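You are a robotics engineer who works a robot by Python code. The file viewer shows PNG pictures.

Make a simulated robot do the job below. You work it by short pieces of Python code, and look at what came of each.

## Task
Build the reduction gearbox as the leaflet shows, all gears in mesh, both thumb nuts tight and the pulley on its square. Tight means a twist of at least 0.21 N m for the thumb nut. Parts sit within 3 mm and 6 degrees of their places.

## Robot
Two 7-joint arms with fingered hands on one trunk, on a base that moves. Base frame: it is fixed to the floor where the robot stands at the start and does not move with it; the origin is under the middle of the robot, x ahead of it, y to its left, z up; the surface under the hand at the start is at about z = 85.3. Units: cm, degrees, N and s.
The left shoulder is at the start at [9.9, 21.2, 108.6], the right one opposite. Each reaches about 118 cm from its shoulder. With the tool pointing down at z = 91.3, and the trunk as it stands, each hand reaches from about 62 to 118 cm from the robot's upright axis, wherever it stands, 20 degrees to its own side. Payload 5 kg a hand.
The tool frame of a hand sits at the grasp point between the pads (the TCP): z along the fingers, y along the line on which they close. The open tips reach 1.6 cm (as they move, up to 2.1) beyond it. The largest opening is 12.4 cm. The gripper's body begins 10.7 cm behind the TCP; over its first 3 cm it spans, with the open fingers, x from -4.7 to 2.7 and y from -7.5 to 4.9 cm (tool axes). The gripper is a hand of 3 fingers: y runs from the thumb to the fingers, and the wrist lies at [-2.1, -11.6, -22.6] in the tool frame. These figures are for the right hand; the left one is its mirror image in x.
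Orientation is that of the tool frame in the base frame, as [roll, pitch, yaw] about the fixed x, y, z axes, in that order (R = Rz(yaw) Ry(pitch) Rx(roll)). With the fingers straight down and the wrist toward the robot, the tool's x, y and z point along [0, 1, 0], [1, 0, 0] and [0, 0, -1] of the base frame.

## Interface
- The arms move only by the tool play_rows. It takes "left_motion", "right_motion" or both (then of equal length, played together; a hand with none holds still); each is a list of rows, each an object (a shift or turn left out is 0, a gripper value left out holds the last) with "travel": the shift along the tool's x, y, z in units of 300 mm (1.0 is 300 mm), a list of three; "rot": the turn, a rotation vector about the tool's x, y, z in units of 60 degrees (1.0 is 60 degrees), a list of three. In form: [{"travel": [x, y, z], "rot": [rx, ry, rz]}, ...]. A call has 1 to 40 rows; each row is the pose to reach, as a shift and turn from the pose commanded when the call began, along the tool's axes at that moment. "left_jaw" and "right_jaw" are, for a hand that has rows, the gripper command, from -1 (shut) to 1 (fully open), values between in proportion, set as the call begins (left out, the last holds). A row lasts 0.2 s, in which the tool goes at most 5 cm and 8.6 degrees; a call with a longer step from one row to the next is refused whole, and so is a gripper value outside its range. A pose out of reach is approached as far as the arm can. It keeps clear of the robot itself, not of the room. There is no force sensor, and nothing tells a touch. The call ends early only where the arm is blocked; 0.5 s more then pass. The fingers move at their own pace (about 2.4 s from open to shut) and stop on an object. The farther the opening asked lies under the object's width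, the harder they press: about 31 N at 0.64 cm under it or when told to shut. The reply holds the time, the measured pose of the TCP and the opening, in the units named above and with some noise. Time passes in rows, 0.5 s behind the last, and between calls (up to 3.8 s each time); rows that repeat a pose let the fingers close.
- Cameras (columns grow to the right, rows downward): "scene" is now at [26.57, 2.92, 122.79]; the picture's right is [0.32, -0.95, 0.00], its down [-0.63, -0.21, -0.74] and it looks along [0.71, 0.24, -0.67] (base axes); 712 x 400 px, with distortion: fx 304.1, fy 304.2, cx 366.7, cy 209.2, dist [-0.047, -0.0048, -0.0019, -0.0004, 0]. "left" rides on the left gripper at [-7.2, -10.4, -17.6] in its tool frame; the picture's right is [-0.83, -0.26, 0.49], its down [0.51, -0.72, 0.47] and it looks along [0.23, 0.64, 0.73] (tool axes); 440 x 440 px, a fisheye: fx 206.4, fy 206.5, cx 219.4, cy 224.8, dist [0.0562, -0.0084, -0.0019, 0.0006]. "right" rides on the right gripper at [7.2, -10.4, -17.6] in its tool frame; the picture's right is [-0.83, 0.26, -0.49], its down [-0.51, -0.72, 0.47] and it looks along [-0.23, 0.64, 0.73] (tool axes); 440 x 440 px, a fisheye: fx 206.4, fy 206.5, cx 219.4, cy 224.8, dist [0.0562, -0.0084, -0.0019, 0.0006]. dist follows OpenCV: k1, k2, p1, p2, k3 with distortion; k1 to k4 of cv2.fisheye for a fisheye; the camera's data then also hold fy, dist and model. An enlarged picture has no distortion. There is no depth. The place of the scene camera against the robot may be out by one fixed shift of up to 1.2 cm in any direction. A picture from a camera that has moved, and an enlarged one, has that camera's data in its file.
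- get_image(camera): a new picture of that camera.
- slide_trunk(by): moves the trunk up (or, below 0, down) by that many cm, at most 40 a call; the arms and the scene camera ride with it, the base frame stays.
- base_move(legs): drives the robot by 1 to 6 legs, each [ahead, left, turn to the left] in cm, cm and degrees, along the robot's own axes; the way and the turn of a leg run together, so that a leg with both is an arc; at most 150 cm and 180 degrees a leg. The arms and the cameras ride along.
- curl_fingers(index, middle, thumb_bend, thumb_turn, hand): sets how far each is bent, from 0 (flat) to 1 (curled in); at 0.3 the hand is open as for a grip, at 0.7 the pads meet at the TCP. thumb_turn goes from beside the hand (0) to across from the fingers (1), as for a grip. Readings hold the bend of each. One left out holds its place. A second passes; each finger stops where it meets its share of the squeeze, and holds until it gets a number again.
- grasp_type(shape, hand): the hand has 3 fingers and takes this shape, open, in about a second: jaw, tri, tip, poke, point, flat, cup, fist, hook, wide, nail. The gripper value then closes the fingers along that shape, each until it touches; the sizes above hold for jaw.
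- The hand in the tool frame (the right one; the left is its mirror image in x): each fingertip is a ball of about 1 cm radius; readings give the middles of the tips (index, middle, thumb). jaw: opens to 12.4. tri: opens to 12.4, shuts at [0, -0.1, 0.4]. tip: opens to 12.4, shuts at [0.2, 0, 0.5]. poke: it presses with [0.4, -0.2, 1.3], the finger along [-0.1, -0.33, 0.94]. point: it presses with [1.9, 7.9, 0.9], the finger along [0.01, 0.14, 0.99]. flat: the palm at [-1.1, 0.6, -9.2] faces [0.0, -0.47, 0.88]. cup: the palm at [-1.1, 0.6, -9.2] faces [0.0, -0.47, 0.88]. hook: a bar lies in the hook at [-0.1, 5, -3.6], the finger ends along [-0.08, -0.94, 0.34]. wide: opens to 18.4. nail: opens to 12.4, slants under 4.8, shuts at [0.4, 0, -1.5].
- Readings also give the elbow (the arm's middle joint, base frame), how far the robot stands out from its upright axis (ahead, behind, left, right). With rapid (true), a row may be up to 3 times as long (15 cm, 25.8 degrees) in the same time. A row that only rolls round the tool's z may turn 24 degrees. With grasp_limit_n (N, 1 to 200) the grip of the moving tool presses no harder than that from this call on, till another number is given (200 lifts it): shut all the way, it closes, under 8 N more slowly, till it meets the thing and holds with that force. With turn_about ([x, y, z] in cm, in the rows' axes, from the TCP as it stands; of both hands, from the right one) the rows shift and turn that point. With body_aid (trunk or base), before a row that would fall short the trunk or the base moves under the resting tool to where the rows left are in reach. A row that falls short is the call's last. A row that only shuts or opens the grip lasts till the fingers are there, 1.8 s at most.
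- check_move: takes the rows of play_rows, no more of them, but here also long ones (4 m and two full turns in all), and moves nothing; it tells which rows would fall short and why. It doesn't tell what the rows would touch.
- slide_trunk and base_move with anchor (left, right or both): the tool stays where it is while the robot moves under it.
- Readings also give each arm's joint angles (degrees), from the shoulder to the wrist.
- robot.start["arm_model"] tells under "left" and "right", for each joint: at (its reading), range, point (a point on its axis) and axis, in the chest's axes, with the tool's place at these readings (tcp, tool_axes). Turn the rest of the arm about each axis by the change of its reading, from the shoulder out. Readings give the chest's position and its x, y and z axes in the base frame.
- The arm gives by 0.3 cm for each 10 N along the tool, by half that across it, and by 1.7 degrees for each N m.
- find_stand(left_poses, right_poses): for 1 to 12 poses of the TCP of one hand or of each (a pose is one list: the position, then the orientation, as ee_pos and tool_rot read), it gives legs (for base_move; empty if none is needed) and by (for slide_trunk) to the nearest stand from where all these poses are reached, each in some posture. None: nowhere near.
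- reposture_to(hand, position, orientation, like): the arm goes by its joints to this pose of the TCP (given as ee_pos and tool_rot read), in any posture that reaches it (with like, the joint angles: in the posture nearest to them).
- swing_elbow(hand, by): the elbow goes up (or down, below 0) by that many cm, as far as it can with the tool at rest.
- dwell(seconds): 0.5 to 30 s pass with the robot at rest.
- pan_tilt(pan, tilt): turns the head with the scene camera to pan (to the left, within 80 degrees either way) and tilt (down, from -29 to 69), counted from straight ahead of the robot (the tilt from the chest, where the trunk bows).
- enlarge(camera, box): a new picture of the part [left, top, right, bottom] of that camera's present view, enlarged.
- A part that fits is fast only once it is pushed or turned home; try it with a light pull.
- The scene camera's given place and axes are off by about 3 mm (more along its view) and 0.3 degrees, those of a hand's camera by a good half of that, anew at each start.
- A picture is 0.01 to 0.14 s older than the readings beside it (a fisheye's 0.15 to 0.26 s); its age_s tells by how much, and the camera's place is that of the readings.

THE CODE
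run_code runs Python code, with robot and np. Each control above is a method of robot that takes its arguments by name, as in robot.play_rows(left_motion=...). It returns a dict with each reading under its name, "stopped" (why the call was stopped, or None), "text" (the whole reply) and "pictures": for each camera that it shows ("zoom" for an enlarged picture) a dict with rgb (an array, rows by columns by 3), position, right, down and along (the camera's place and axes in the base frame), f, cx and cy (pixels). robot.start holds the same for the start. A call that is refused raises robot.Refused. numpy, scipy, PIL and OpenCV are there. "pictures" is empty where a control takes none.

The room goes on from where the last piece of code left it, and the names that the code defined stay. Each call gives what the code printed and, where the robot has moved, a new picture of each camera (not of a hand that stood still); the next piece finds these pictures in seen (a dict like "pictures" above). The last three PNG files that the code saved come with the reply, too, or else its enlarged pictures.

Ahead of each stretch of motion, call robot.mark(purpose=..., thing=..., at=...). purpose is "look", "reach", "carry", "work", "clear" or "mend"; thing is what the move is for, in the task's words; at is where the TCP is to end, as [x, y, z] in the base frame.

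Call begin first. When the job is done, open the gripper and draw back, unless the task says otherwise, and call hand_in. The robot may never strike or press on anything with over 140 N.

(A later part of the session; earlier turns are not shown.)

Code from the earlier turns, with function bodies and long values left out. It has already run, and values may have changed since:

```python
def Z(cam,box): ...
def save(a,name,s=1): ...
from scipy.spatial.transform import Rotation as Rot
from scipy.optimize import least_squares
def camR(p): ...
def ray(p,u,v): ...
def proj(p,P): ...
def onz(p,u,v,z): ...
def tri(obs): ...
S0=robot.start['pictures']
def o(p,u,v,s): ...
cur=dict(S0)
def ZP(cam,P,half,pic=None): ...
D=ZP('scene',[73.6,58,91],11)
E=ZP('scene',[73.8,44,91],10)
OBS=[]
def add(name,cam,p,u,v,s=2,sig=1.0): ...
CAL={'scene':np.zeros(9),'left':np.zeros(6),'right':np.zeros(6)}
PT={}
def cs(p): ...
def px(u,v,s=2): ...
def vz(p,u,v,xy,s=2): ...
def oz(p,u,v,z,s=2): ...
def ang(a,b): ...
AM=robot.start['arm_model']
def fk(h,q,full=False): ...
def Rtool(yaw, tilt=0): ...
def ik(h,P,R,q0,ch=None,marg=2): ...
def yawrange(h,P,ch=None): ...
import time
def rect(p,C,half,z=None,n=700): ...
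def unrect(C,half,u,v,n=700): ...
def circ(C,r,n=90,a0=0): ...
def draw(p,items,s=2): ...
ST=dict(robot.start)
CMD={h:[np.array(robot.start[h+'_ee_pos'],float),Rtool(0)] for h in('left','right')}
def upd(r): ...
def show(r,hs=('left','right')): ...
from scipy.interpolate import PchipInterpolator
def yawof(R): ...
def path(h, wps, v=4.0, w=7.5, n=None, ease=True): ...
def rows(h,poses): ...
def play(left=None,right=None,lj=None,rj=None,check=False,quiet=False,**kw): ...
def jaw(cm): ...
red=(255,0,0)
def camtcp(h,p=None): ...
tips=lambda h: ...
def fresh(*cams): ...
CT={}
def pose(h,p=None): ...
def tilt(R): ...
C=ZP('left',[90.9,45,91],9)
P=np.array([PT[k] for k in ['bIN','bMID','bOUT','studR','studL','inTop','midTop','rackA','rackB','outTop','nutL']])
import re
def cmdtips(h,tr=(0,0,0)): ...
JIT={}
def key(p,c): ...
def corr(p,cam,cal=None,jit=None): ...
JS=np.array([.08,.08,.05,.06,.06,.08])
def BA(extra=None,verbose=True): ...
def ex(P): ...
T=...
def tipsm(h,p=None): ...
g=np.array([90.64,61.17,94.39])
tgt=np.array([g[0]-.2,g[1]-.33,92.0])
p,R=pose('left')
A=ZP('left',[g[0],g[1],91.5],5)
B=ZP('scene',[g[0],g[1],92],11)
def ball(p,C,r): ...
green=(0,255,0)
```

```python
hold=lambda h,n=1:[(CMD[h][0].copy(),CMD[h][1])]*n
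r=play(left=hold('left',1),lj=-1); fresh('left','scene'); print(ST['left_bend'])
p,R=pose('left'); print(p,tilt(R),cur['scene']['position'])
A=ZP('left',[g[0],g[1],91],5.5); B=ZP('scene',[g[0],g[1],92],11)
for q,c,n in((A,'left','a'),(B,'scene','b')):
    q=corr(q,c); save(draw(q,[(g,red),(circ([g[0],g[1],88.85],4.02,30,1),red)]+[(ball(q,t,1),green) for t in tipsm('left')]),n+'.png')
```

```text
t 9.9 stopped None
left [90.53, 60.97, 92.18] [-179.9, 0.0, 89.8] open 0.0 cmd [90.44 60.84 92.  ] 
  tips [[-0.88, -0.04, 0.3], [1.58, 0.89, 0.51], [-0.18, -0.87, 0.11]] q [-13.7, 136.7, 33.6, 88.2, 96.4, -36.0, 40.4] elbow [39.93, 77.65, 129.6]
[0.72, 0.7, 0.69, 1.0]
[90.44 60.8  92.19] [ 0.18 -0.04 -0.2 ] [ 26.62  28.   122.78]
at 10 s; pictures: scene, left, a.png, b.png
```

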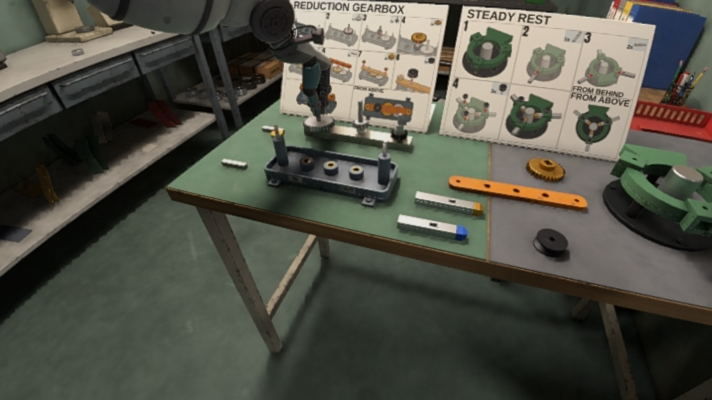

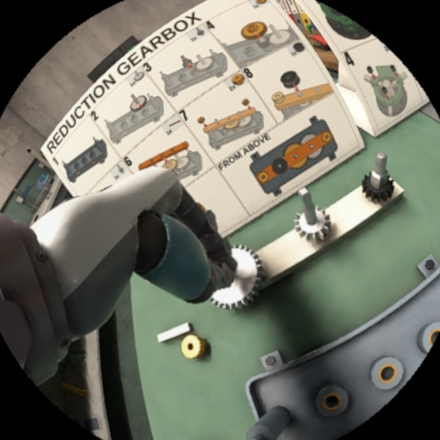

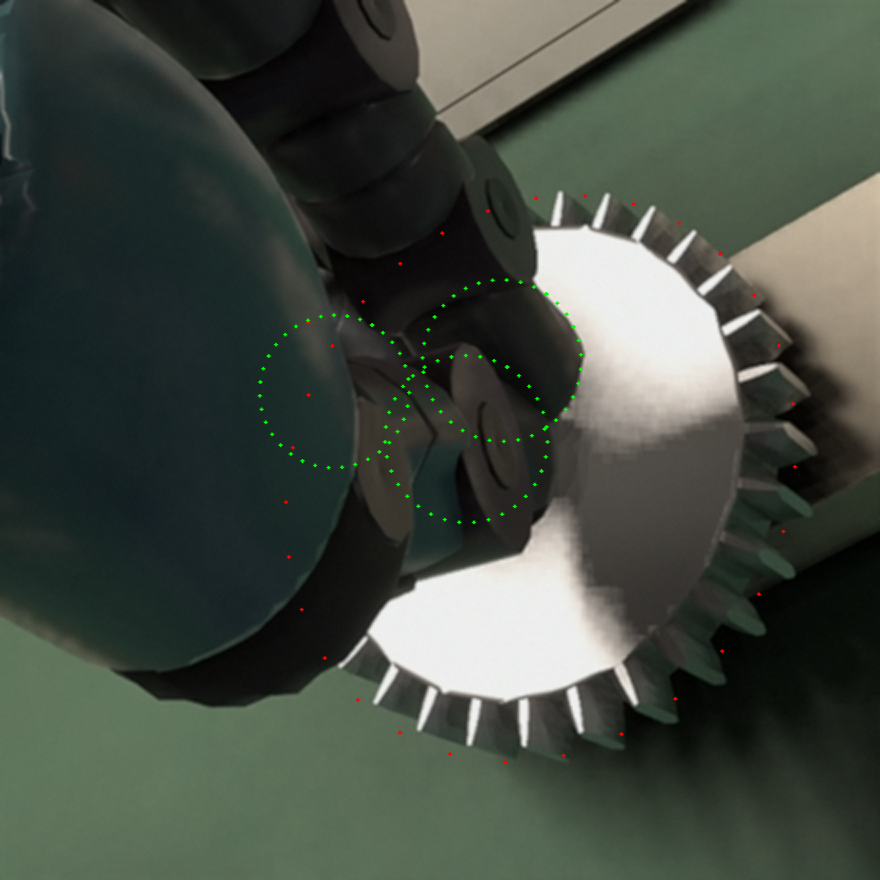

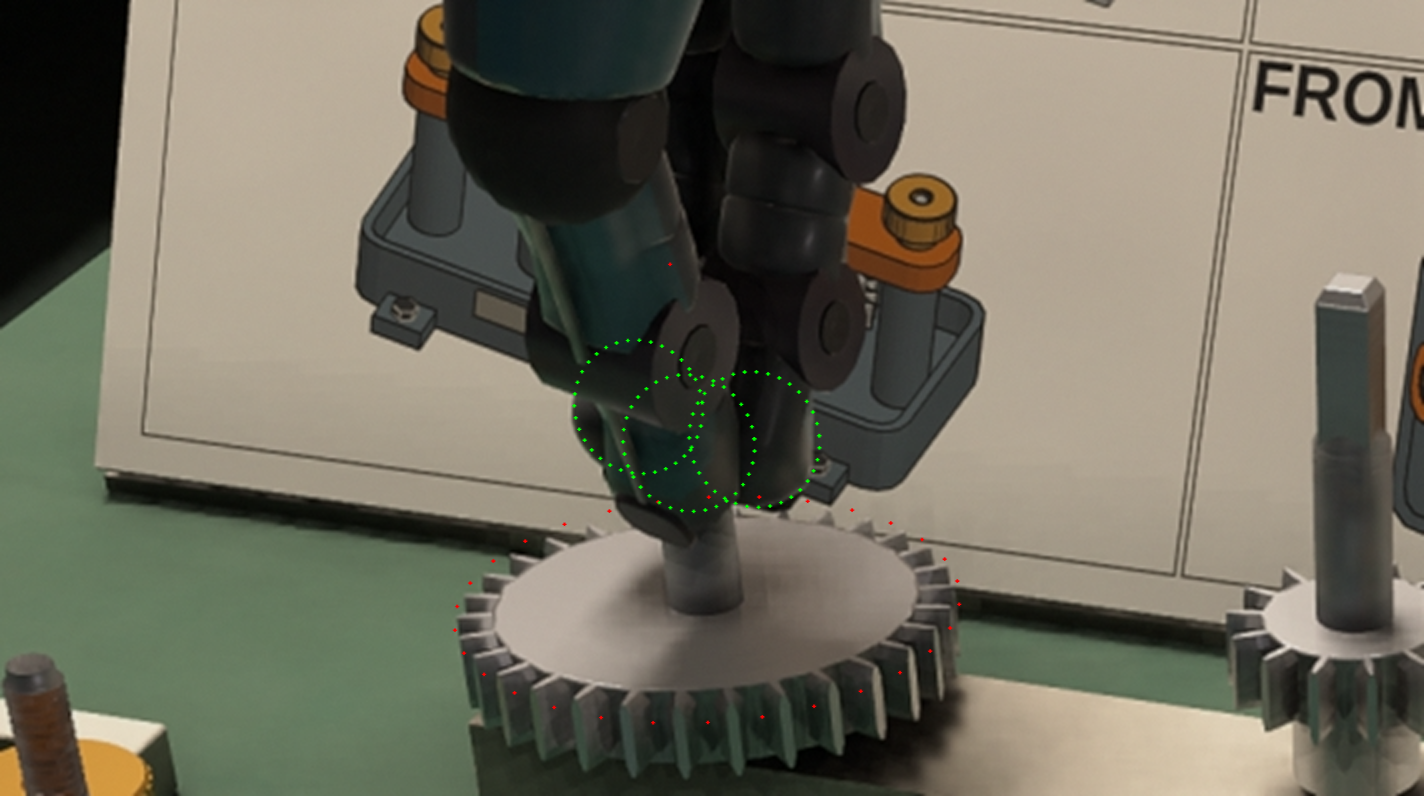

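```python
def Rz(a): return Rot.from_euler('z',a,degrees=True).as_matrix()
def Rt(tx,ty): # top of the axis leans tx deg toward +x, ty deg toward +y
    return Rot.from_rotvec(np.radians([-ty,tx,0])).as_matrix()
def fitgear(tipobs,ringobs,x0,N=30,rt=4.02,rr=3.33,fix=None,pts=None):
    # x: cx,cy,cz,tx,ty,phase ; observations (pic,u,v) in picture px
    def f(x):
        R=Rt(x[3],x[4]); r=[]
        T=x[:3]+circ([0,0,0],rt,N,x[5])@R.T; Q=x[:3]+circ([0,0,0],rr,1440)@R.T
        for p,u,v in tipobs:
            d=proj(p,T)-[u,v]; r+=list(d[np.argmin((d**2).sum(1))])
        for p,u,v in ringobs:
            uv=proj(p,Q); d=uv-[u,v]; i=np.argmin((d**2).sum(1)); t=uv[(i+1)%1440]-uv[i-1]; t/=np.linalg.norm(t); r.append(d[i,0]*t[1]-d[i,1]*t[0])
        for p,u,v,L in (pts or []): r+=list(proj(p,x[:3]+R@np.array(L))-[u,v])
        if fix is not None: r+=list((x-np.array(x0))*fix)
        return np.array(r)
    s=least_squares(f,np.array(x0,float),diff_step=None); return s.x,np.sqrt(np.mean(s.fun**2))
a=corr(A,'left'); b=corr(B,'scene')
T=[(a,*px(*q)) for q in [(560,192),(608,194),(653,207),(694,231),(731,265),(761,310),(782,364),(634,706),(580,733),(524,746),(470,745),(419,730),(375,703),(341,666)]]
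Rg=[(b,*px(*q)) for q in [(496,610),(917,590),(707,690),(760,519),(560,671),(860,655),(560,549),(860,535)]]
print(fitgear(T,[],[90.64,61.17,88.85,0,0,7]));print(fitgear(T,Rg,[90.64,61.17,88.85,0,0,7]))
```

```text
(array([90.86, 61.23, 88.69,  1.8 ,  1.88,  6.3 ]), np.float64(0.623255582230207))
(array([90.8 , 61.19, 88.83,  1.88,  0.93,  6.69]), np.float64(1.0409603935559473))
at 10 s; pictures: none, as the robot has not moved
```

```python
def path(h,wps,v=4.0,w=7.5,n=None,ease=.8):
    P=[CMD[h][0]]+[np.array(a,float) for a,b in wps]; Rs=[CMD[h][1]]+[b for a,b in wps]
    rv=[np.zeros(3)]
    for a,b in zip(Rs[:-1],Rs[1:]): rv.append(rv[-1]+Rot.from_matrix(b@a.T).as_rotvec())
    vs=np.broadcast_to(v,len(wps))
    d=[max(np.linalg.norm(P[i+1]-P[i])/vs[i],np.degrees(np.linalg.norm(rv[i+1]-rv[i]))/w,1e-3) for i in range(len(wps))]
    T=np.concatenate([[0],np.cumsum(d)])
    fp=PchipInterpolator(T,np.array(P)); fr=PchipInterpolator(T,np.array(rv))
    N=n or max(1,int(np.ceil(T[-1]+2*ease)))
    while True:
        wgt=np.ones(N)
        if ease and N>=3: wgt[0]=.6; wgt[-1]=.12; wgt[-2]=.5
        u=np.cumsum(wgt)/wgt.sum()
        out=[(fp(t),Rot.from_rotvec(fr(t)).as_matrix()@Rs[0]) for t in u*T[-1]]
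        out[-1]=(P[-1],Rs[-1])
        pp=[(P[0],Rs[0])]+out
        ok=all(np.linalg.norm(a[0]-b[0])<4.9 and np.degrees(Rot.from_matrix(a[1].T@b[1]).magnitude())<8.4 for a,b in zip(pp[:-1],pp[1:]))
        if ok: return out
        N+=1
robot.mark(purpose='carry',thing='output shaft',at=[74.2,45.0,92.8])
r=play(left=path('left',[([90.24,60.78,92.6],Rtool(0)),([90.24,60.78,95.6],Rtool(0))],v=[.5,1.0])); fresh('left','scene'); print(ST['left_bend'])
p,R=pose('left'); print(p,tilt(R),cur['scene']['position'])
A=ZP('left',[g[0],g[1],94.5],5.5); B=ZP('scene',[g[0],g[1],92],11)
G=[g[0],g[1],92.45]
for q,c,n in((A,'left','a'),(B,'scene','b')):
    q=corr(q,c); save(draw(q,[(circ(G,4.02,30,6.5),red),(PT['inTop'],red)]),n+'.png')
```

```text
t 11.5 stopped None
left [90.06, 61.0, 95.58] [-179.9, 0.0, 89.8] open 0.0 cmd [90.24 60.78 95.6 ] 
  tips [[-0.72, -0.05, 0.32], [1.57, 0.29, 0.32], [0.41, -0.28, 0.04]] q [-11.6, 136.3, 34.8, 87.9, 98.8, -38.9, 38.0] elbow [38.81, 77.8, 130.69]
[0.72, 0.71, 0.71, 1.0]
[90.24 60.9  95.53] [ 0.05 -0.   -0.11] [ 26.6   27.99 122.79]
at 12 s; pictures: scene, left, a.png, b.png
```

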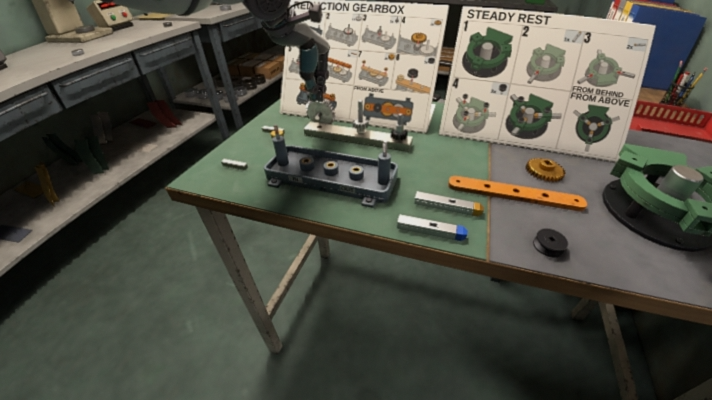

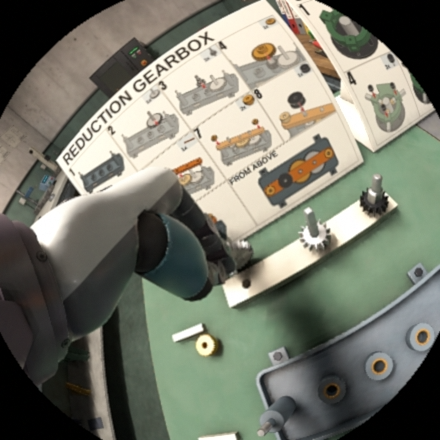

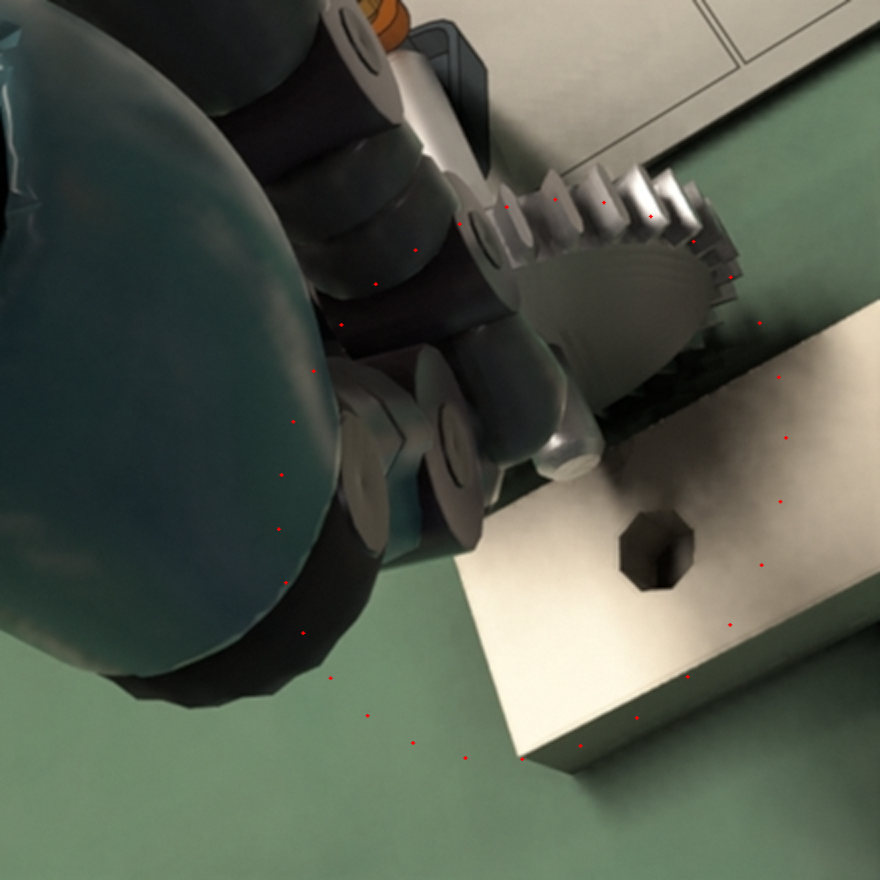

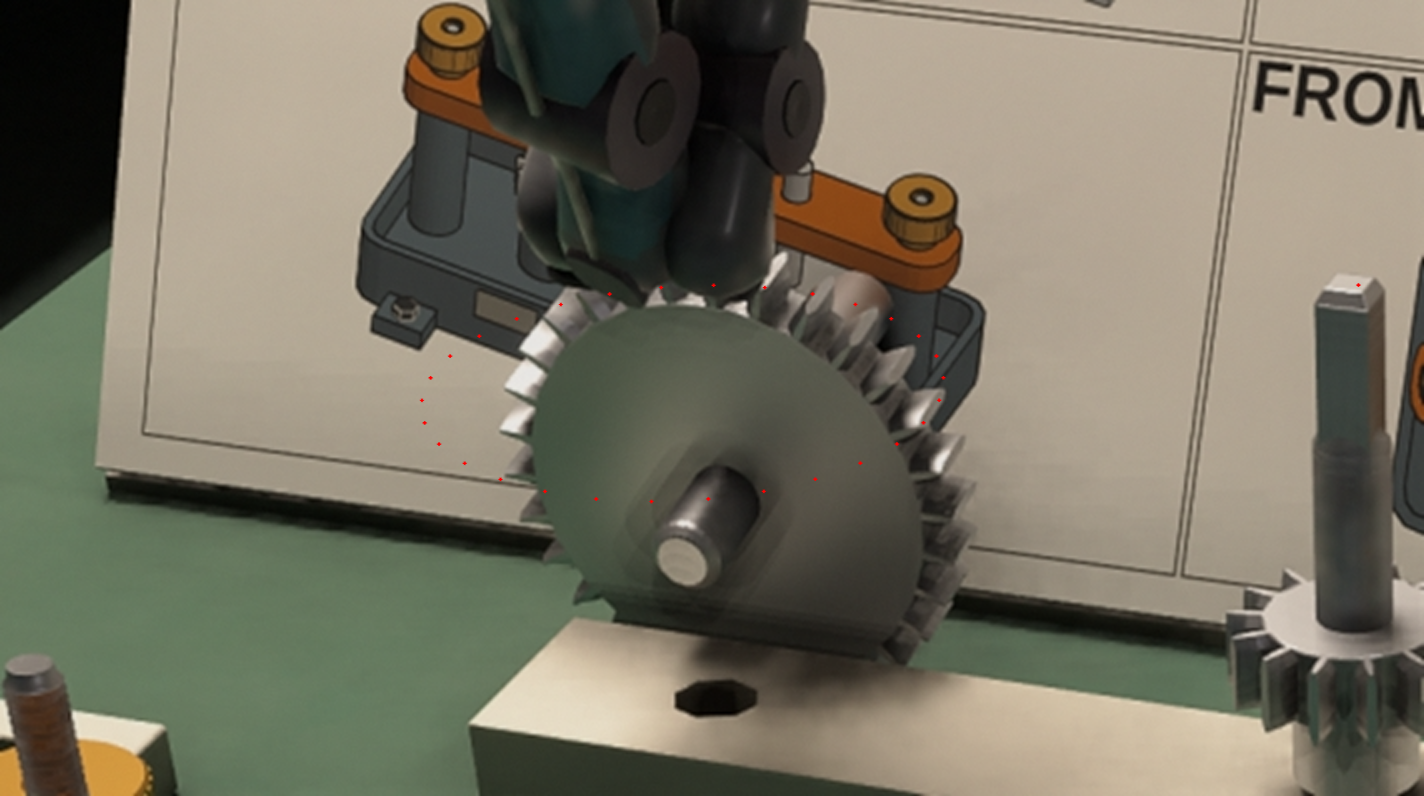

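```python
cur.update(seen); fresh('left','scene','right')
A=ZP('left',[94,60,89],9); B=ZP('scene',[93,60,90],14); C=ZP('right',[94,60,90],12)
save(A['rgb'],'a.png',2);save(B['rgb'],'b.png',2);save(C['rgb'],'c.png',2)
```

```text
at 12 s; pictures: a.png, b.png, c.png
```

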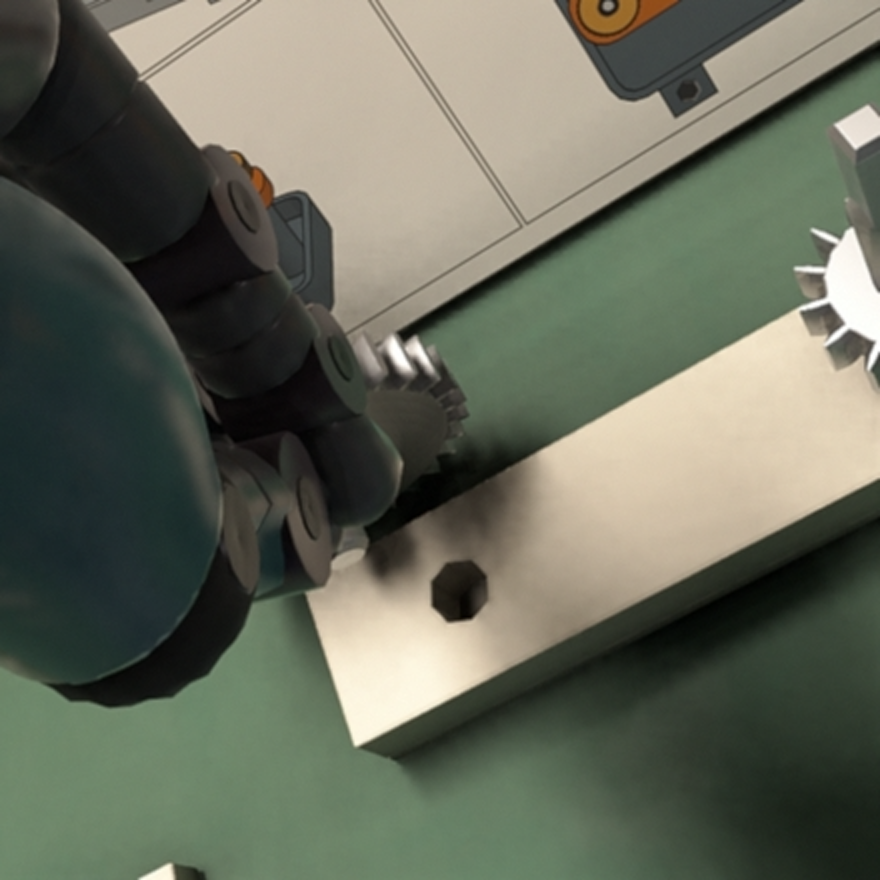

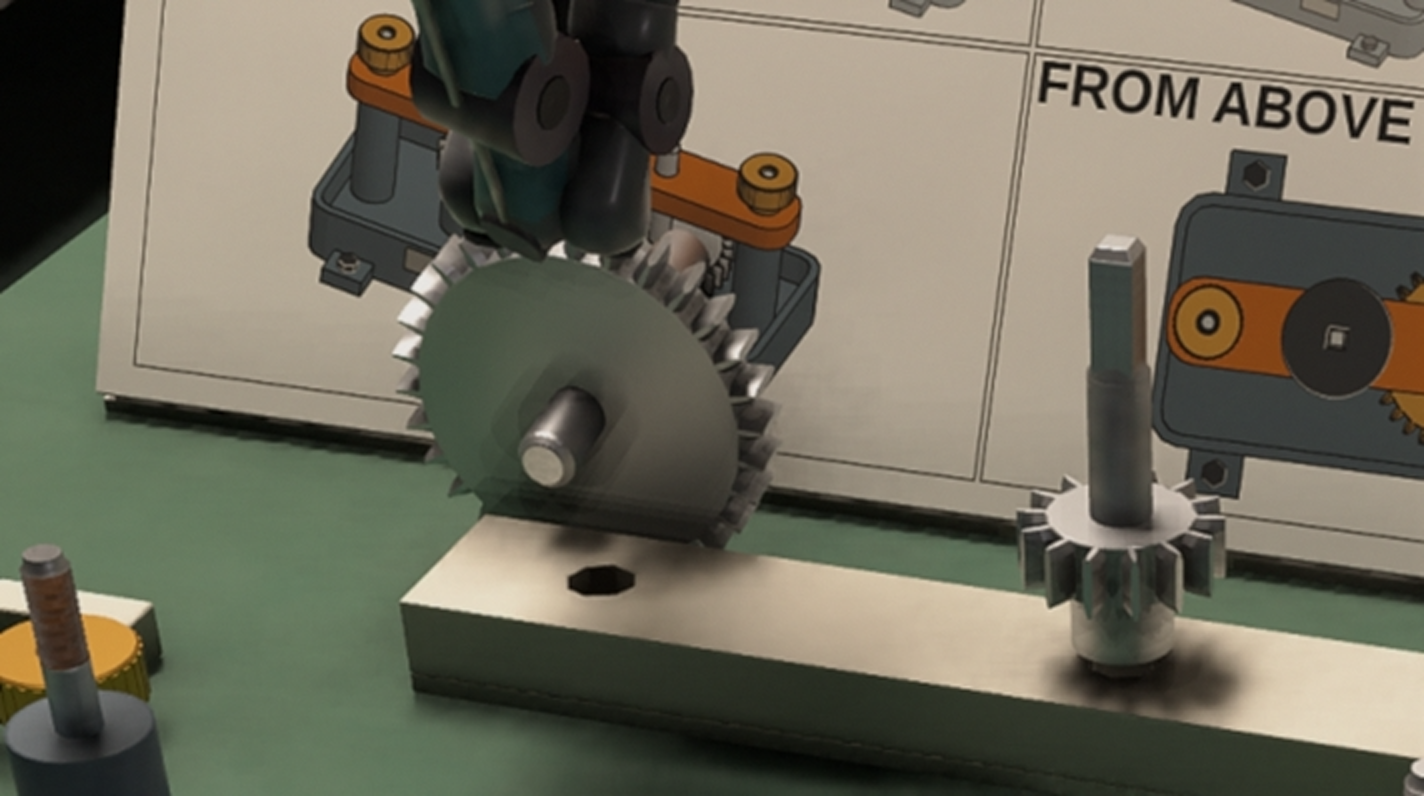

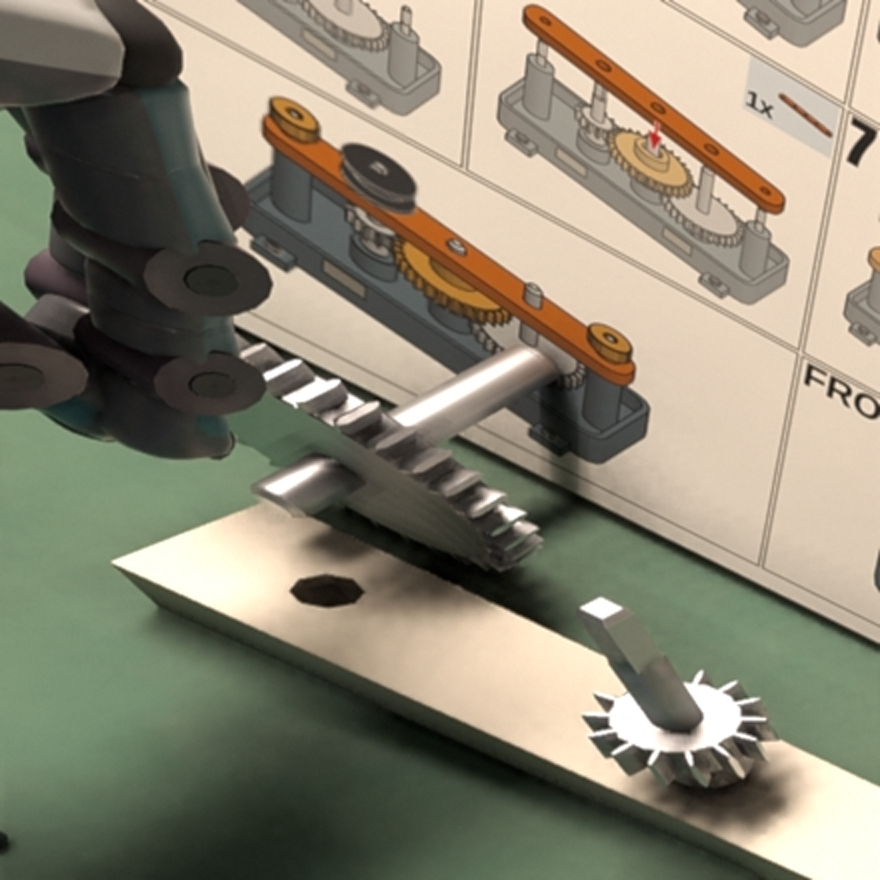

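```python
a=corr(A,'left'); b=corr(B,'scene'); c=corr(C,'right')
add('inTop','right',C,600,608); add('inTop','scene',B,1119,244); add('inTop','left',A,860,127)
add('rackH','right',C,327,591); add('rackH','scene',B,602,580); add('rackH','left',A,459,591)
add('rackC','right',C,111,562); add('rackC','scene',B,400,603); add('rackC','left',A,355,745)
add('studL','scene',B,42,553)
add('lf1','right',C,799,353);add('lf1','scene',B,1032,48)
add('lf2','right',C,765,568);add('lf2','scene',B,979,481);add('lf2','left',A,524,225)
add('lf3','right',C,294,116);add('lf3','scene',B,387,33)
add('lf4','right',C,609,339);add('lf4','scene',B,768,172)
BA(ex)
a=corr(A,'left'); b=corr(B,'scene'); c=corr(C,'right')
print('stub end',tri([(b,*px(543,466)),(c,*px(277,497)),(a,*px(347,559))]))
print('under ctr',tri([(b,*px(581,412)),(c,*px(338,474))]))
print('top end',tri([(b,*px(688,247)),(c,*px(548,357))]))
```

```text
scene [ 0.08 -0.06  0.06  0.09  0.11  0.14  0.48 -0.39  0.18]
left [-0.06  0.04 -0.02  0.07  0.11 -0.01]
right [ 0.02  0.05  0.05  0.05 -0.02  0.01]
left [ 45.02  41.12 129.15] [-0.    0.02  0.    0.02 -0.01 -0.  ]
left [ 45.14  65.97 129.23] [-0.02  0.07 -0.    0.01  0.01  0.06]
left [ 79.81  53.69 113.12] [-0.03 -0.07  0.02 -0.01 -0.   -0.01]
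left [ 79.97  53.52 115.49] [ 0.04  0.01 -0.02 -0.    0.   -0.01]
right [ 72.85  14.78 139.13] [ 0.03 -0.05 -0.01 -0.03 -0.01 -0.02]
right [ 72.87 -10.17 139.2 ] [-0.03  0.03  0.01  0.02  0.02  0.01]
scene [ 26.57   2.92 122.79] [ 0.01 -0.01  0.01  0.    0.01  0.02]
scene [ 26.6   27.99 122.79] [ 0.01 -0.    0.   -0.01 -0.   -0.02]
scene [ 26.61  27.85 122.79] [-0.01 -0.   -0.01  0.    0.    0.03]
bIN [74.18 56.4  88.29] []
bMID [74.28 50.9  88.29] []
bOUT [74.37 45.41 88.29] []
bar1 [79.56 25.55 86.45] []
bar2 [79.85 19.85 86.45] []
bar3 [80.12 14.39 86.45] []
bar4 [80.42  8.9  86.45] []
bar5 [80.66  3.2  86.45] []
inTop [90.86 50.21 95.41] []
lf1 [103.11  56.43  94.  ] []
lf2 [98.94 56.32 86.31] []
lf3 [102.12  71.    93.  ] []
lf4 [101.44  61.88  91.35] []
midTop [90.97 40.75 93.43] []
nutL [84.86 70.09 87.11] []
nutR [ 68.3  -17.55  87.11] []
outTop [90.64 61.28 94.36] []
postR [74.48 39.73 92.48] []
pulley [67.73  9.29 87.04] []
rackA [93.   37.82 87.25] []
rackB [89.09 37.72 87.25] []
rackC [88.65 64.66 87.14] []
rackH [90.65 61.19 87.22] []
studL [74.06 62.07 95.48] []
studR [74.48 39.73 95.48] []
wheel [90.84  7.77 87.7 ] []
stub end (array([91.89, 62.91, 88.88]), [0.05, 0.18, 0.14])
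under ctr (array([93.45, 62.72, 89.31]), [0.02, 0.02])
top end (array([100.47,  63.45,  89.9 ]), [0.0, 0.0])
at 12 s; pictures: none, as the robot has not moved
```

```python
CH=(np.array(ST['chest position']),np.array(ST['chest axes']).T)
Ry=lambda a:Rot.from_euler('y',a,degrees=True).as_matrix()
Rx=lambda a:Rot.from_euler('x',a,degrees=True).as_matrix()
Rp=Rz(3.5)@Ry(-2)@Rtool(90)
print(Rp.T)
def sim(h,poses,q=None,every=4):
    q=np.array(ST[h+'_joint angles']) if q is None else q
    for i,(p,R) in enumerate(poses):
        q,e=ik(h,p,R,q,CH)
        if i%every==0 or i==len(poses)-1 or e>.1:
            T,RR,PP,AX=fk(h,q,True); print(i,p,np.round(q),round(e,2),'elbow',np.round(CH[0]+CH[1]@PP[3]),'wrist',np.round(CH[0]+CH[1]@PP[5]))
    return q
def chk(h,wps):
    r=robot.check_move(**{h+'_motion':rows(h,[(np.array(p,float),R) for p,R in wps])}); print(r['text'])
for az in(0,-20,-35):
    Rf=Rz(az)@Ry(-85)@Rtool(90)
    wps=[([92,62,100],Rtool(30)),([96.5,63.2,98],Rp),([97.8,63.2,89.6],Rp),([95,63,99],Rp),([82,54,103],Rz(az/2)@Ry(-45)@Rtool(90)),([74.4,45.4,99],Rf),([74.4,45.4,92.6],Rf)]
    print('az',az); chk('left',wps)
    sim('left',path('left',wps,ease=0),every=8)
# rim height of the housing
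sc=corr(E,'scene')
print('rim',tri([(corr(D,'scene'),*px(293,660)),(corr(OBS[[o_[0]=='studL' and o_[1]=='scene' for o_ in OBS].index(True)][2],'scene'),*px(55,555))]))
```

```text
[[-1.   -0.06 -0.03]
 [-0.06  1.    0.  ]
 [ 0.03  0.   -1.  ]]
az 0
left hand would fall short: row 2, 3, 4, 6, 7 (row 2: joint 2 at its end (1 is at the shoulder); short by 0.7 cm and 9.0 degrees; another posture of the arm reaches the last pose; with body_aid the robot looks for a place from which the rows are in reach)
left fingertips at the last pose, as now bent (base frame): [[74.7, 45.4, 93.5], [74.6, 45.8, 91.0], [74.3, 45.2, 92.3]]
Traceback (most recent call last):
  File "code26", line 20, in <module>
    sim('left',path('left',wps,ease=0),every=8)
               ~~~~^^^^^^^^^^^^^^^^^^^
  File "code23", line 18, in path
    ok=all(np.linalg.norm(a[0]-b[0])<4.9 and np.degrees(Rot.from_matrix(a[1].T@b[1]).magnitude())<8.4 for a,b in zip(pp[:-1],pp[1:]))
  File "code23", line 18, in <genexpr>
    ok=all(np.linalg.norm(a[0]-b[0])<4.9 and np.degrees(Rot.from_matrix(a[1].T@b[1]).magnitude())<8.4 for a,b in zip(pp[:-1],pp[1:]))
                                                        ~~~~~~~~~~~~~~~^^^^^^^^^^^^^
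<run_path>.BrokenOff: this piece has run for an hour
at 12 s; pictures: scene
```

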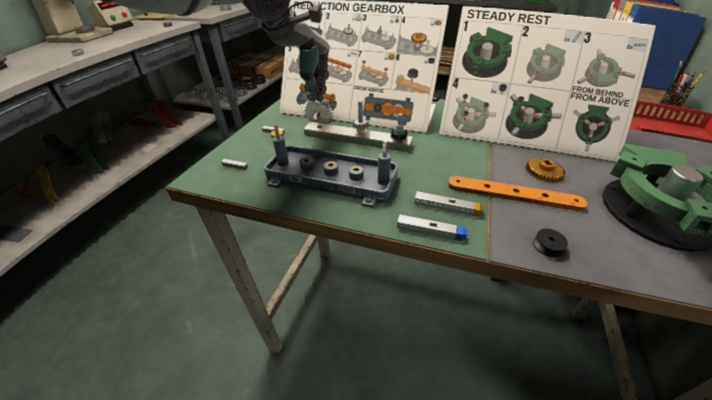

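```python
from scipy.spatial.transform import Slerp
def path(h,wps,v=4.0,w=7.5,n=None,ease=True,start=None):
    s0=start or CMD[h]
    P=[s0[0]]+[np.array(a,float) for a,b in wps]; Rs=[s0[1]]+[b for a,b in wps]
    an=[np.degrees(Rot.from_matrix(b@a.T).magnitude()) for a,b in zip(Rs[:-1],Rs[1:])]
    vs=np.broadcast_to(v,len(wps))
    d=[max(np.linalg.norm(P[i+1]-P[i])/vs[i],an[i]/w,1e-3) for i in range(len(wps))]
    T=np.concatenate([[0],np.cumsum(d)])
    fp=PchipInterpolator(T,np.array(P)); fr=Slerp(T,Rot.from_matrix(np.array(Rs)))
    N0=n or max(1,int(np.ceil(T[-1]+(1.6 if ease else 0))))
    for N in range(N0,N0+40):
        wgt=np.ones(N)
        if ease and N>=3: wgt[0]=.6; wgt[-1]=.12; wgt[-2]=.5
        u=np.minimum(np.cumsum(wgt)/wgt.sum(),1)*T[-1]
        out=list(zip(fp(u),fr(np.clip(u,0,T[-1])).as_matrix())); out[-1]=(P[-1],Rs[-1])
        pp=[(P[0],Rs[0])]+out
        if all(np.linalg.norm(a[0]-b[0])<4.9 and np.degrees(Rot.from_matrix(a[1].T@b[1]).magnitude())<8.4 for a,b in zip(pp[:-1],pp[1:])): return out
    raise ValueError('no path')
rng=np.random.default_rng(0)
def sols(h,P,R,ch=None,n=25):
    ch=ch or CH; rg=np.array(AM[h]['range']); out=[]
    for k in range(n):
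        q,e=ik(h,P,R,rg[:,0]+rng.random(7)*(rg[:,1]-rg[:,0]),ch)
        if e<.1:
            PP=fk(h,q,True)[2]; out.append((np.round(ch[0]+ch[1]@PP[3]).tolist(),np.round(q).astype(int).tolist()))
    return sorted(out,key=lambda a:a[0][2])
t0=time.time()
for nm,P,R in [('pick',[97.8,63.2,89.6],Rp),('place0',[74.4,45.4,92.6],Ry(-85)@Rtool(90)),('place-30',[74.4,45.4,92.6],Rz(-30)@Ry(-85)@Rtool(90))]:
    print(nm)
    for s_ in sols('left',P,R): print('  ',s_)
print(time.time()-t0)
```

```text
pick
   ([55.0, 49.0, 94.0], [103, 3, 2, 52, 138, 111, -108])
   ([56.0, 45.0, 94.0], [104, -3, 16, 52, 124, 106, -112])
   ([55.0, 48.0, 94.0], [103, 2, 4, 52, -44, -111, 72])
   ([56.0, 39.0, 97.0], [108, -11, 34, 52, 106, 98, -116])
   ([56.0, 35.0, 102.0], [115, -18, 57, 52, -95, -88, 63])
   ([54.0, 65.0, 105.0], [120, 27, -70, 52, -141, 112, -73])
   ([56.0, 33.0, 106.0], [121, -20, 73, 52, -109, -81, 64])
   ([56.0, 32.0, 107.0], [123, -21, 77, 52, 67, 79, -115])
   ([54.0, 64.0, 117.0], [140, 26, -117, 52, -102, 96, -63])
   ([54.0, 64.0, 118.0], [141, 25, -121, 52, 82, -95, 117])
place0
   ([19.0, 35.0, 63.0], [43, -13, -11, 129, 119, 60, -64])
   ([18.0, 33.0, 63.0], [42, -15, -9, 129, 119, 58, -65])
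   ([18.0, 30.0, 64.0], [42, -20, -7, 129, 119, 54, -68])
   ([18.0, 29.0, 65.0], [41, -21, -6, 129, -62, -52, 111])
   ([18.0, 29.0, 65.0], [41, -21, -6, 129, -62, -52, 111])
   ([27.0, 58.0, 65.0], [53, 17, -30, 129, 128, 89, -45])
   ([35.0, 72.0, 77.0], [71, 35, -52, 129, -39, -108, 153])
   ([38.0, 75.0, 82.0], [80, 40, -62, 129, 147, 113, -19])
   ([38.0, 75.0, 82.0], [80, 40, -62, 129, 147, 113, -19])
   ([38.0, 75.0, 82.0], [80, 40, -62, 129, -33, -113, 161])
   ([38.0, 75.0, 82.0], [80, 40, -62, 129, -33, -113, 161])
place-30
   ([18.0, 40.0, 62.0], [41, -7, 5, 135, -5, -53, 82])
   ([18.0, 34.0, 63.0], [42, -16, 9, 135, -1, -52, 71])
   ([19.0, 30.0, 64.0], [43, -21, 12, 135, 1, -52, 65])
   ([19.0, 30.0, 65.0], [43, -21, 12, 135, 2, -52, 64])
   ([19.0, 30.0, 65.0], [43, -21, 12, 135, 2, -52, 64])
   ([19.0, 30.0, 65.0], [43, -21, 12, 135, 2, -52, 64])
   ([20.0, 69.0, 67.0], [45, 29, -16, 135, 162, 61, -51])
   ([20.0, 69.0, 67.0], [45, 29, -16, 135, 162, 61, -51])
   ([20.0, 71.0, 69.0], [46, 32, -18, 135, 161, 62, -47])
   ([22.0, 77.0, 74.0], [51, 42, -26, 135, 160, 66, -36])
   ([28.0, 86.0, 88.0], [73, 59, -56, 135, 159, 74, -12])
   ([29.0, 86.0, 90.0], [77, 60, -60, 135, -20, -75, 170])
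   ([29.0, 86.0, 90.0], [77, 60, -60, 135, -20, -75, 170])
   ([35.0, 87.0, 103.0], [-64, 117, 76, 135, 162, 81, 9])
   ([35.0, 87.0, 104.0], [117, 62, -106, 135, -18, -82, -170])
   ([38.0, 85.0, 112.0], [138, 57, -129, 135, -15, -85, -158])
   ([38.0, 85.0, 112.0], [-43, 123, 51, 135, -15, -85, -158])
   ([39.0, 84.0, 115.0], [143, 54, -135, 135, -14, -86, -154])
   ([41.0, 81.0, 119.0], [150, 49, -145, 135, -12, -88, -147])
3.7920374870300293
at 12 s; pictures: none, as the robot has not moved
```

```python
def Rpick(gam,beta): return Rz(3.5)@Ry(-7)@Ry(beta)@Rx(-gam)@Rtool(90)
def Rplace(az,gam,beta): return Rz(az)@Rz(gam)@Ry(-90)@Ry(beta)@Rx(-gam)@Rtool(90)
print(Rpick(30,10).T, Rplace(0,30,10).T)
for gam in(25,40):
  for az in(-10,-30,-50):
    Rp=Rpick(gam,10); Rf=Rplace(az,gam,10)
    G0=np.array([97.8,63.2,89.6]); mid=Slerp([0,1],Rot.from_matrix([Rp,Rf]))(.5).as_matrix()
    wps=[([92,64,101],Slerp([0,1],Rot.from_matrix([Rtool(0),Rp]))(.5).as_matrix()),(G0-8*Rp[:,2],Rp),(G0,Rp),([96,63,99],Rp),([84,55,104],mid),([74.4,45.4,99],Rf),([74.4,45.4,92.6],Rf)]
    print('gam',gam,'az',az); chk('left',wps)
```

```text
[[-1.   -0.06  0.05]
 [-0.08  0.86 -0.5 ]
 [-0.01 -0.5  -0.86]] [[-0.15 -0.09 -0.98]
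 [-0.01  1.   -0.09]
 [ 0.99 -0.01 -0.15]]
gam 25 az -10
left hand would fall short: row 2, 3, 4, 6, 7 (row 2: joint 2 at its end (1 is at the shoulder); short by 1.5 cm and 9.0 degrees; another posture of the arm reaches the last pose; with body_aid the robot looks for a place from which the rows are in reach)
left fingertips at the last pose, as now bent (base frame): [[74.8, 45.4, 93.4], [74.5, 45.6, 90.9], [74.3, 45.2, 92.3]]
gam 25 az -30
left hand would fall short: row 2, 3, 4, 6, 7 (row 2: joint 2 at its end (1 is at the shoulder); short by 1.5 cm and 9.0 degrees; another posture of the arm reaches the last pose; with body_aid the robot looks for a place from which the rows are in reach)
left fingertips at the last pose, as now bent (base frame): [[74.7, 45.2, 93.4], [74.6, 45.6, 90.9], [74.2, 45.2, 92.3]]
gam 25 az -50
left hand would fall short: row 2, 3, 4, 7 (row 2: joint 2 at its end (1 is at the shoulder); short by 1.5 cm and 9.0 degrees; another posture of the arm reaches the last pose; with body_aid the robot looks for a place from which the rows are in reach)
left fingertips at the last pose, as now bent (base frame): [[74.6, 45.1, 93.4], [74.6, 45.5, 90.9], [74.1, 45.3, 92.3]]
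gam 40 az -10
left hand would fall short: row 2, 3, 6, 7 (row 2: joint 2 at its end (1 is at the shoulder); short by 1.3 cm and 7.0 degrees; another posture of the arm reaches the last pose; with body_aid the robot looks for a place from which the rows are in reach)
left fingertips at the last pose, as now bent (base frame): [[74.8, 45.4, 93.4], [74.6, 45.6, 90.9], [74.3, 45.2, 92.3]]
gam 40 az -30
left hand would fall short: row 2, 3, 6, 7 (row 2: joint 2 at its end (1 is at the shoulder); short by 1.3 cm and 7.0 degrees; another posture of the arm reaches the last pose; with body_aid the robot looks for a place from which the rows are in reach)
left fingertips at the last pose, as now bent (base frame): [[74.7, 45.3, 93.4], [74.6, 45.5, 90.9], [74.2, 45.2, 92.3]]
gam 40 az -50
left hand would fall short: row 2, 3, 6, 7 (row 2: joint 2 at its end (1 is at the shoulder); short by 1.3 cm and 7.0 degrees; another posture of the arm reaches the last pose; with body_aid the robot looks for a place from which the rows are in reach)
left fingertips at the last pose, as now bent (base frame): [[74.6, 45.2, 93.4], [74.6, 45.4, 90.9], [74.1, 45.3, 92.3]]
at 12 s; pictures: scene
```

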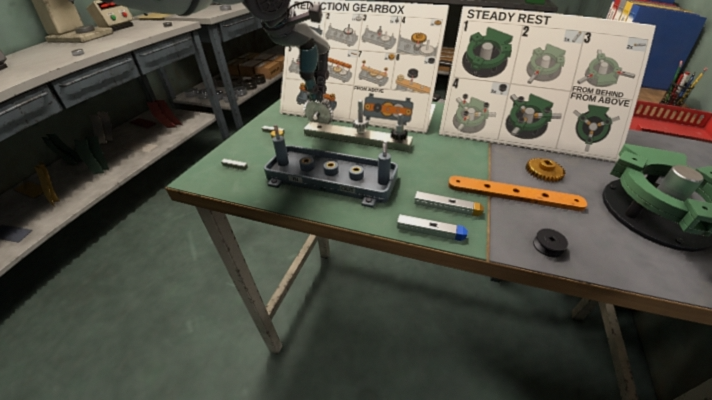

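```python
def Rpick(gam,beta): return Rz(3.5)@Ry(-7)@Rx(-gam)@Ry(beta)@Rtool(90)
def Rplace(az,beta): return Rz(az)@Ry(-90+beta)@Rtool(90)
def ik2(h,P,R,q0,ch=None,it=25):
    cp,cR=ch or CH; Pc=cR.T@(np.array(P)-cp); Rc=cR.T@R
    rg=np.array(AM[h]['range']); q=np.array(q0,float); mid=rg.mean(1); hw=(rg[:,1]-rg[:,0])/2
    for k in range(4):
        q,e=ik(h,P,R,q,ch,marg=1)
        T,RR,PP,AX=fk(h,q,True); J=np.concatenate([np.cross(AX,T-PP),30*AX],1).T
        nv=np.linalg.svd(J)[2][-1]; gq=-((q-mid)/hw)**7/hw
        q=q+nv*np.clip(1500*(nv@gq),-1.5,1.5)
    q,e=ik(h,P,R,q,ch,marg=1)
    return q,e,np.minimum(q-rg[:,0],rg[:,1]-q).min()
def run(h,poses,q,ch=None):
    Q=[];worst=99;em=0
    for p,R in poses:
        q,e,m_=ik2(h,p,R,q,ch); Q.append(q); worst=min(worst,m_); em=max(em,e)
        if e>1:break
    return np.array(Q),round(worst,1),round(em,2)
G0=np.array([97.8,63.2,89.6])
t0=time.time()
for gam in(20,35):
    Rp=Rpick(gam,10); S=sols('left',G0,Rp,n=30); print('gam',gam)
    for s_ in S: print('   ',s_)
print(time.time()-t0)
```

```text
gam 20
    ([57.0, 48.0, 99.0], [111, 0, 25, 44, -44, -110, 64])
    ([57.0, 48.0, 99.0], [111, 0, 25, 44, 135, 110, -116])
    ([57.0, 46.0, 100.0], [112, -3, 34, 44, -54, -108, 61])
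    ([58.0, 42.0, 104.0], [118, -8, 55, 44, 105, 100, -122])
    ([58.0, 42.0, 104.0], [118, -9, 56, 44, -77, -99, 57])
    ([57.0, 40.0, 115.0], [135, -12, 103, 44, -120, -82, 60])
    ([53.0, 67.0, 115.0], [135, 30, -104, 44, -94, 96, -77])
    ([53.0, 67.0, 115.0], [136, 30, -105, 44, -93, 95, -77])
    ([53.0, 67.0, 116.0], [137, 29, -110, 44, -89, 93, -77])
    ([57.0, 42.0, 119.0], [141, -9, 121, 44, -137, -76, 64])
    ([53.0, 64.0, 121.0], [145, 24, -136, 44, -67, 84, -79])
    ([53.0, 62.0, 122.0], [148, 22, -145, 44, -59, 81, -81])
    ([53.0, 62.0, 122.0], [148, 22, -145, 44, -59, 81, -81])
    ([56.0, 44.0, 122.0], [145, -6, 136, 44, 27, 73, -111])
gam 35
    ([58.0, 48.0, 104.0], [118, -1, 50, 40, 125, 107, -123])
    ([53.0, 67.0, 105.0], [119, 29, -54, 40, 58, -106, 92])
    ([58.0, 47.0, 105.0], [119, -3, 56, 40, -62, -105, 56])
    ([53.0, 68.0, 106.0], [120, 30, -58, 40, -118, 105, -87])
    ([53.0, 68.0, 106.0], [120, 30, -57, 40, -119, 105, -87])
    ([58.0, 45.0, 108.0], [124, -5, 73, 40, 102, 99, -126])
    ([58.0, 46.0, 108.0], [124, -5, 70, 40, 104, 100, -126])
    ([52.0, 69.0, 111.0], [130, 33, -89, 40, -93, 96, -85])
    ([52.0, 69.0, 113.0], [133, 32, -99, 40, -84, 92, -85])
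    ([52.0, 68.0, 116.0], [138, 31, -114, 40, 108, -88, 94])
    ([52.0, 67.0, 119.0], [143, 29, -130, 40, 122, -83, 92])
    ([57.0, 47.0, 120.0], [142, -2, 127, 40, -131, -81, 59])
    ([53.0, 65.0, 121.0], [146, 25, -145, 40, 135, -79, 89])
3.415030002593994
at 12 s; pictures: none, as the robot has not moved
```

```python
def seq(gam,beta,az):
    Rp=Rpick(gam,beta); Rf=Rplace(az,beta)
    mid=Slerp([0,1],Rot.from_matrix([Rp,Rf]))(.5).as_matrix()
    return [([90,63,101],Slerp([0,1],Rot.from_matrix([Rtool(0),Rp]))(.5).as_matrix()),(G0-7*Rp[:,2],Rp),(G0,Rp),([96,63,98],Rp),([84,55,104],mid),([74.4,45.4,99],Rf),([74.4,45.4,92.6],Rf)]
t0=time.time()
for dx,dy in[(0,-12),(4,-10),(0,-20),(-4,-20)]:
    ch=(CH[0]+[dx,dy,0],CH[1]); q0,e=ik('left',CMD['left'][0],CMD['left'][1],ST['left_joint angles'],ch)
    for gam,beta,az in[(30,12,-20),(30,12,-40),(30,12,-55)]:
        Q,w,e=run('left',path('left',seq(gam,beta,az),ease=False),q0,ch)
        print(dx,dy,gam,beta,az,len(Q),w,e,np.round(Q[-1]),np.round(Q.min(0)),np.round(Q.max(0)))
print(time.time()-t0)
```

```text
0 -12 30 12 -20 12 1.0 2.13 [-43. 146.  82.  27.  86. -94.  75.] [-44. 129.  38.  27.  79. -96.  29.] [-13. 146.  90.  79. 103. -46.  75.]
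0 -12 30 12 -40 12 1.0 1.69 [-46. 146.  95.  27.  75. -97.  72.] [-46. 129.  38.  27.  75. -97.  28.] [-13. 146.  95.  79. 103. -46.  72.]
0 -12 30 12 -55 12 1.0 1.91 [-43. 146.  83.  27.  86. -95.  74.] [-44. 129.  38.  27.  79. -96.  29.] [-13. 146.  90.  79. 103. -46.  74.]
4 -10 30 12 -20 28 0.3 1.16 [-65. 104.  94. 143.   6. -84. 171.] [-65. 104.  34.  33.   6. -94.  35.] [ -7. 145.  94. 143. 105. -46. 172.]
4 -10 30 12 -40 30 0.6 1.46 [-65.  94.  89. 138.  -0. -50. 171.] [-65.  94.  34.  34.  -0. -95.  35.] [ -7. 145.  89. 139. 105. -46. 171.]
4 -10 30 12 -55 31 1.6 0.02 [ 28.  79.  -6. 130.  -1. -24. 159.] [-40.  79.  -6.  33.  -1. -95.  35.] [ 28. 145.  64. 133. 106. -24. 165.]
0 -20 30 12 -20 11 1.0 8.61 [-43. 143.  85.  18.  82. -92.  59.] [-43. 126.  39.  18.  78. -92.  17.] [-15. 146.  90.  72. 108. -47.  59.]
0 -20 30 12 -40 11 1.0 1.53 [-44. 146.  90.  18.  78. -92.  57.] [-44. 126.  39.  18.  78. -92.  17.] [-15. 146.  90.  72. 108. -47.  57.]
0 -20 30 12 -55 11 1.0 1.82 [-44. 146.  90.  18.  78. -92.  58.] [-44. 126.  39.  18.  78. -92.  17.] [-15. 146.  90.  72. 108. -47.  58.]
-4 -20 30 12 -20 10 1.0 2.96 [-44. 146.  93.  20.  75. -89.  54.] [-44. 130.  44.  20.  75. -89.  12.] [-21. 146.  93.  63. 112. -48.  54.]
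-4 -20 30 12 -40 10 1.0 2.32 [-44. 146.  94.  20.  74. -89.  52.] [-44. 130.  44.  20.  74. -89.  12.] [-21. 146.  94.  63. 112. -48.  52.]
-4 -20 30 12 -55 10 1.0 2.62 [-44. 146.  94.  20.  74. -89.  53.] [-44. 130.  44.  20.  74. -89.  12.] [-21. 146.  94.  63. 112. -48.  53.]
10.357797145843506
at 12 s; pictures: none, as the robot has not moved
```

```python
a=corr(A,'left'); b=corr(B,'scene'); c=corr(C,'right')
def axR(az,el): return Rz(az)@Ry(90-el)   # local z -> axis
def ringres(p,Q,u,v):
    uv=proj(p,Q); d=uv-[u,v]; i=np.argmin((d**2).sum(1)); n=len(Q); t=uv[(i+1)%n]-uv[i-1]; t/=np.linalg.norm(t); return d[i,0]*t[1]-d[i,1]*t[0]
def lineres(p,P0,ax,u,v):
    o_,d=ray(p,u,v); n=np.cross(d,ax); n/=np.linalg.norm(n); return np.dot(P0-o_,n)
def f(x):
    R=axR(x[3],x[4]); Cu=x[:3]; ax=R[:,2]; Q=Cu+circ([0,0,0],3.33,720)@R.T
    r=[ringres(b,Q,*px(*q)) for q in [(420,365),(445,293),(520,255),(600,275),(690,345),(738,450),(483,510),(440,450)]]
    r+=list(proj(b,Cu-x[5]*ax)-px(543,466))+list((proj(a,Cu-x[5]*ax)-px(347,559))/2)
    r+=[15*(abs(lineres(c,Cu,ax,*px(*q)))-.58) for q in [(400,406),(515,348),(440,443),(555,378),(315,456),(300,511)]]
    r+=[(x[5]-2.05)*10,(Cu[2]-4.0*np.cos(np.radians(x[4]))+1.2*0-85.3+.0)*3]
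    return np.array(r)
s=least_squares(f,[93.5,62.8,89.3,3,7,2.0]); print(s.x,s.fun)
R=axR(*s.x[3:5]); Cu=s.x[:3]; ax=R[:,2]
it=[(Cu+circ([0,0,0],3.33,40)@R.T,red),(Cu+circ([0,0,0],4.02,40)@R.T,green),(Cu+1.2*ax+circ([0,0,0],4.02,40)@R.T,(0,0,255)),(Cu+np.outer(np.linspace(-2,6.7,12),ax),(255,255,0))]
save(draw(a,it),'a.png');save(draw(b,it),'b.png');save(draw(c,it),'c.png')
# housing rim
E2=[o_[2] for o_ in OBS if o_[0]=='studL' and o_[1]=='left'][-1]
E3=[o_[2] for o_ in OBS if o_[0]=='bIN' and o_[1]=='scene'][-1]
for z in (87.5,87.9,88.3): print(z,oz(corr(E2,'left'),600,767,z,2.5),oz(corr(E2,'left'),600,742,z,2.5),oz(cs(E3),700,690,z),oz(cs(E3),700,678,z),oz(cs(E3),700,385,z),oz(corr(E2,'left'),500,232,z,2.5))
```

```text
[93.55 62.94 89.19  5.09  4.96  1.98] [ 0.79 -1.29 -2.42  1.47  1.99 -3.1  -1.49  0.37 -0.93 -0.76  0.45  0.69
  0.23 -0.44 -0.11 -0.7  -1.36 -2.64 -0.72 -0.29]
87.5 [69.26 53.57 87.5 ] [69.6  53.24 87.5 ] [69.9 49.1 87.5] [70.27 49.27 87.5 ] [80.7  53.81 87.5 ] [79.46 47.04 87.5 ]
87.9 [69.41 53.57 87.9 ] [69.75 53.25 87.9 ] [69.42 48.86 87.9 ] [69.78 49.02 87.9 ] [80.1  53.51 87.9 ] [79.47 47.13 87.9 ]
88.3 [69.56 53.57 88.3 ] [69.9  53.25 88.3 ] [68.93 48.61 88.3 ] [69.3  48.77 88.3 ] [79.5  53.21 88.3 ] [79.48 47.22 88.3 ]
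at 12 s; pictures: a.png, b.png, c.png
```

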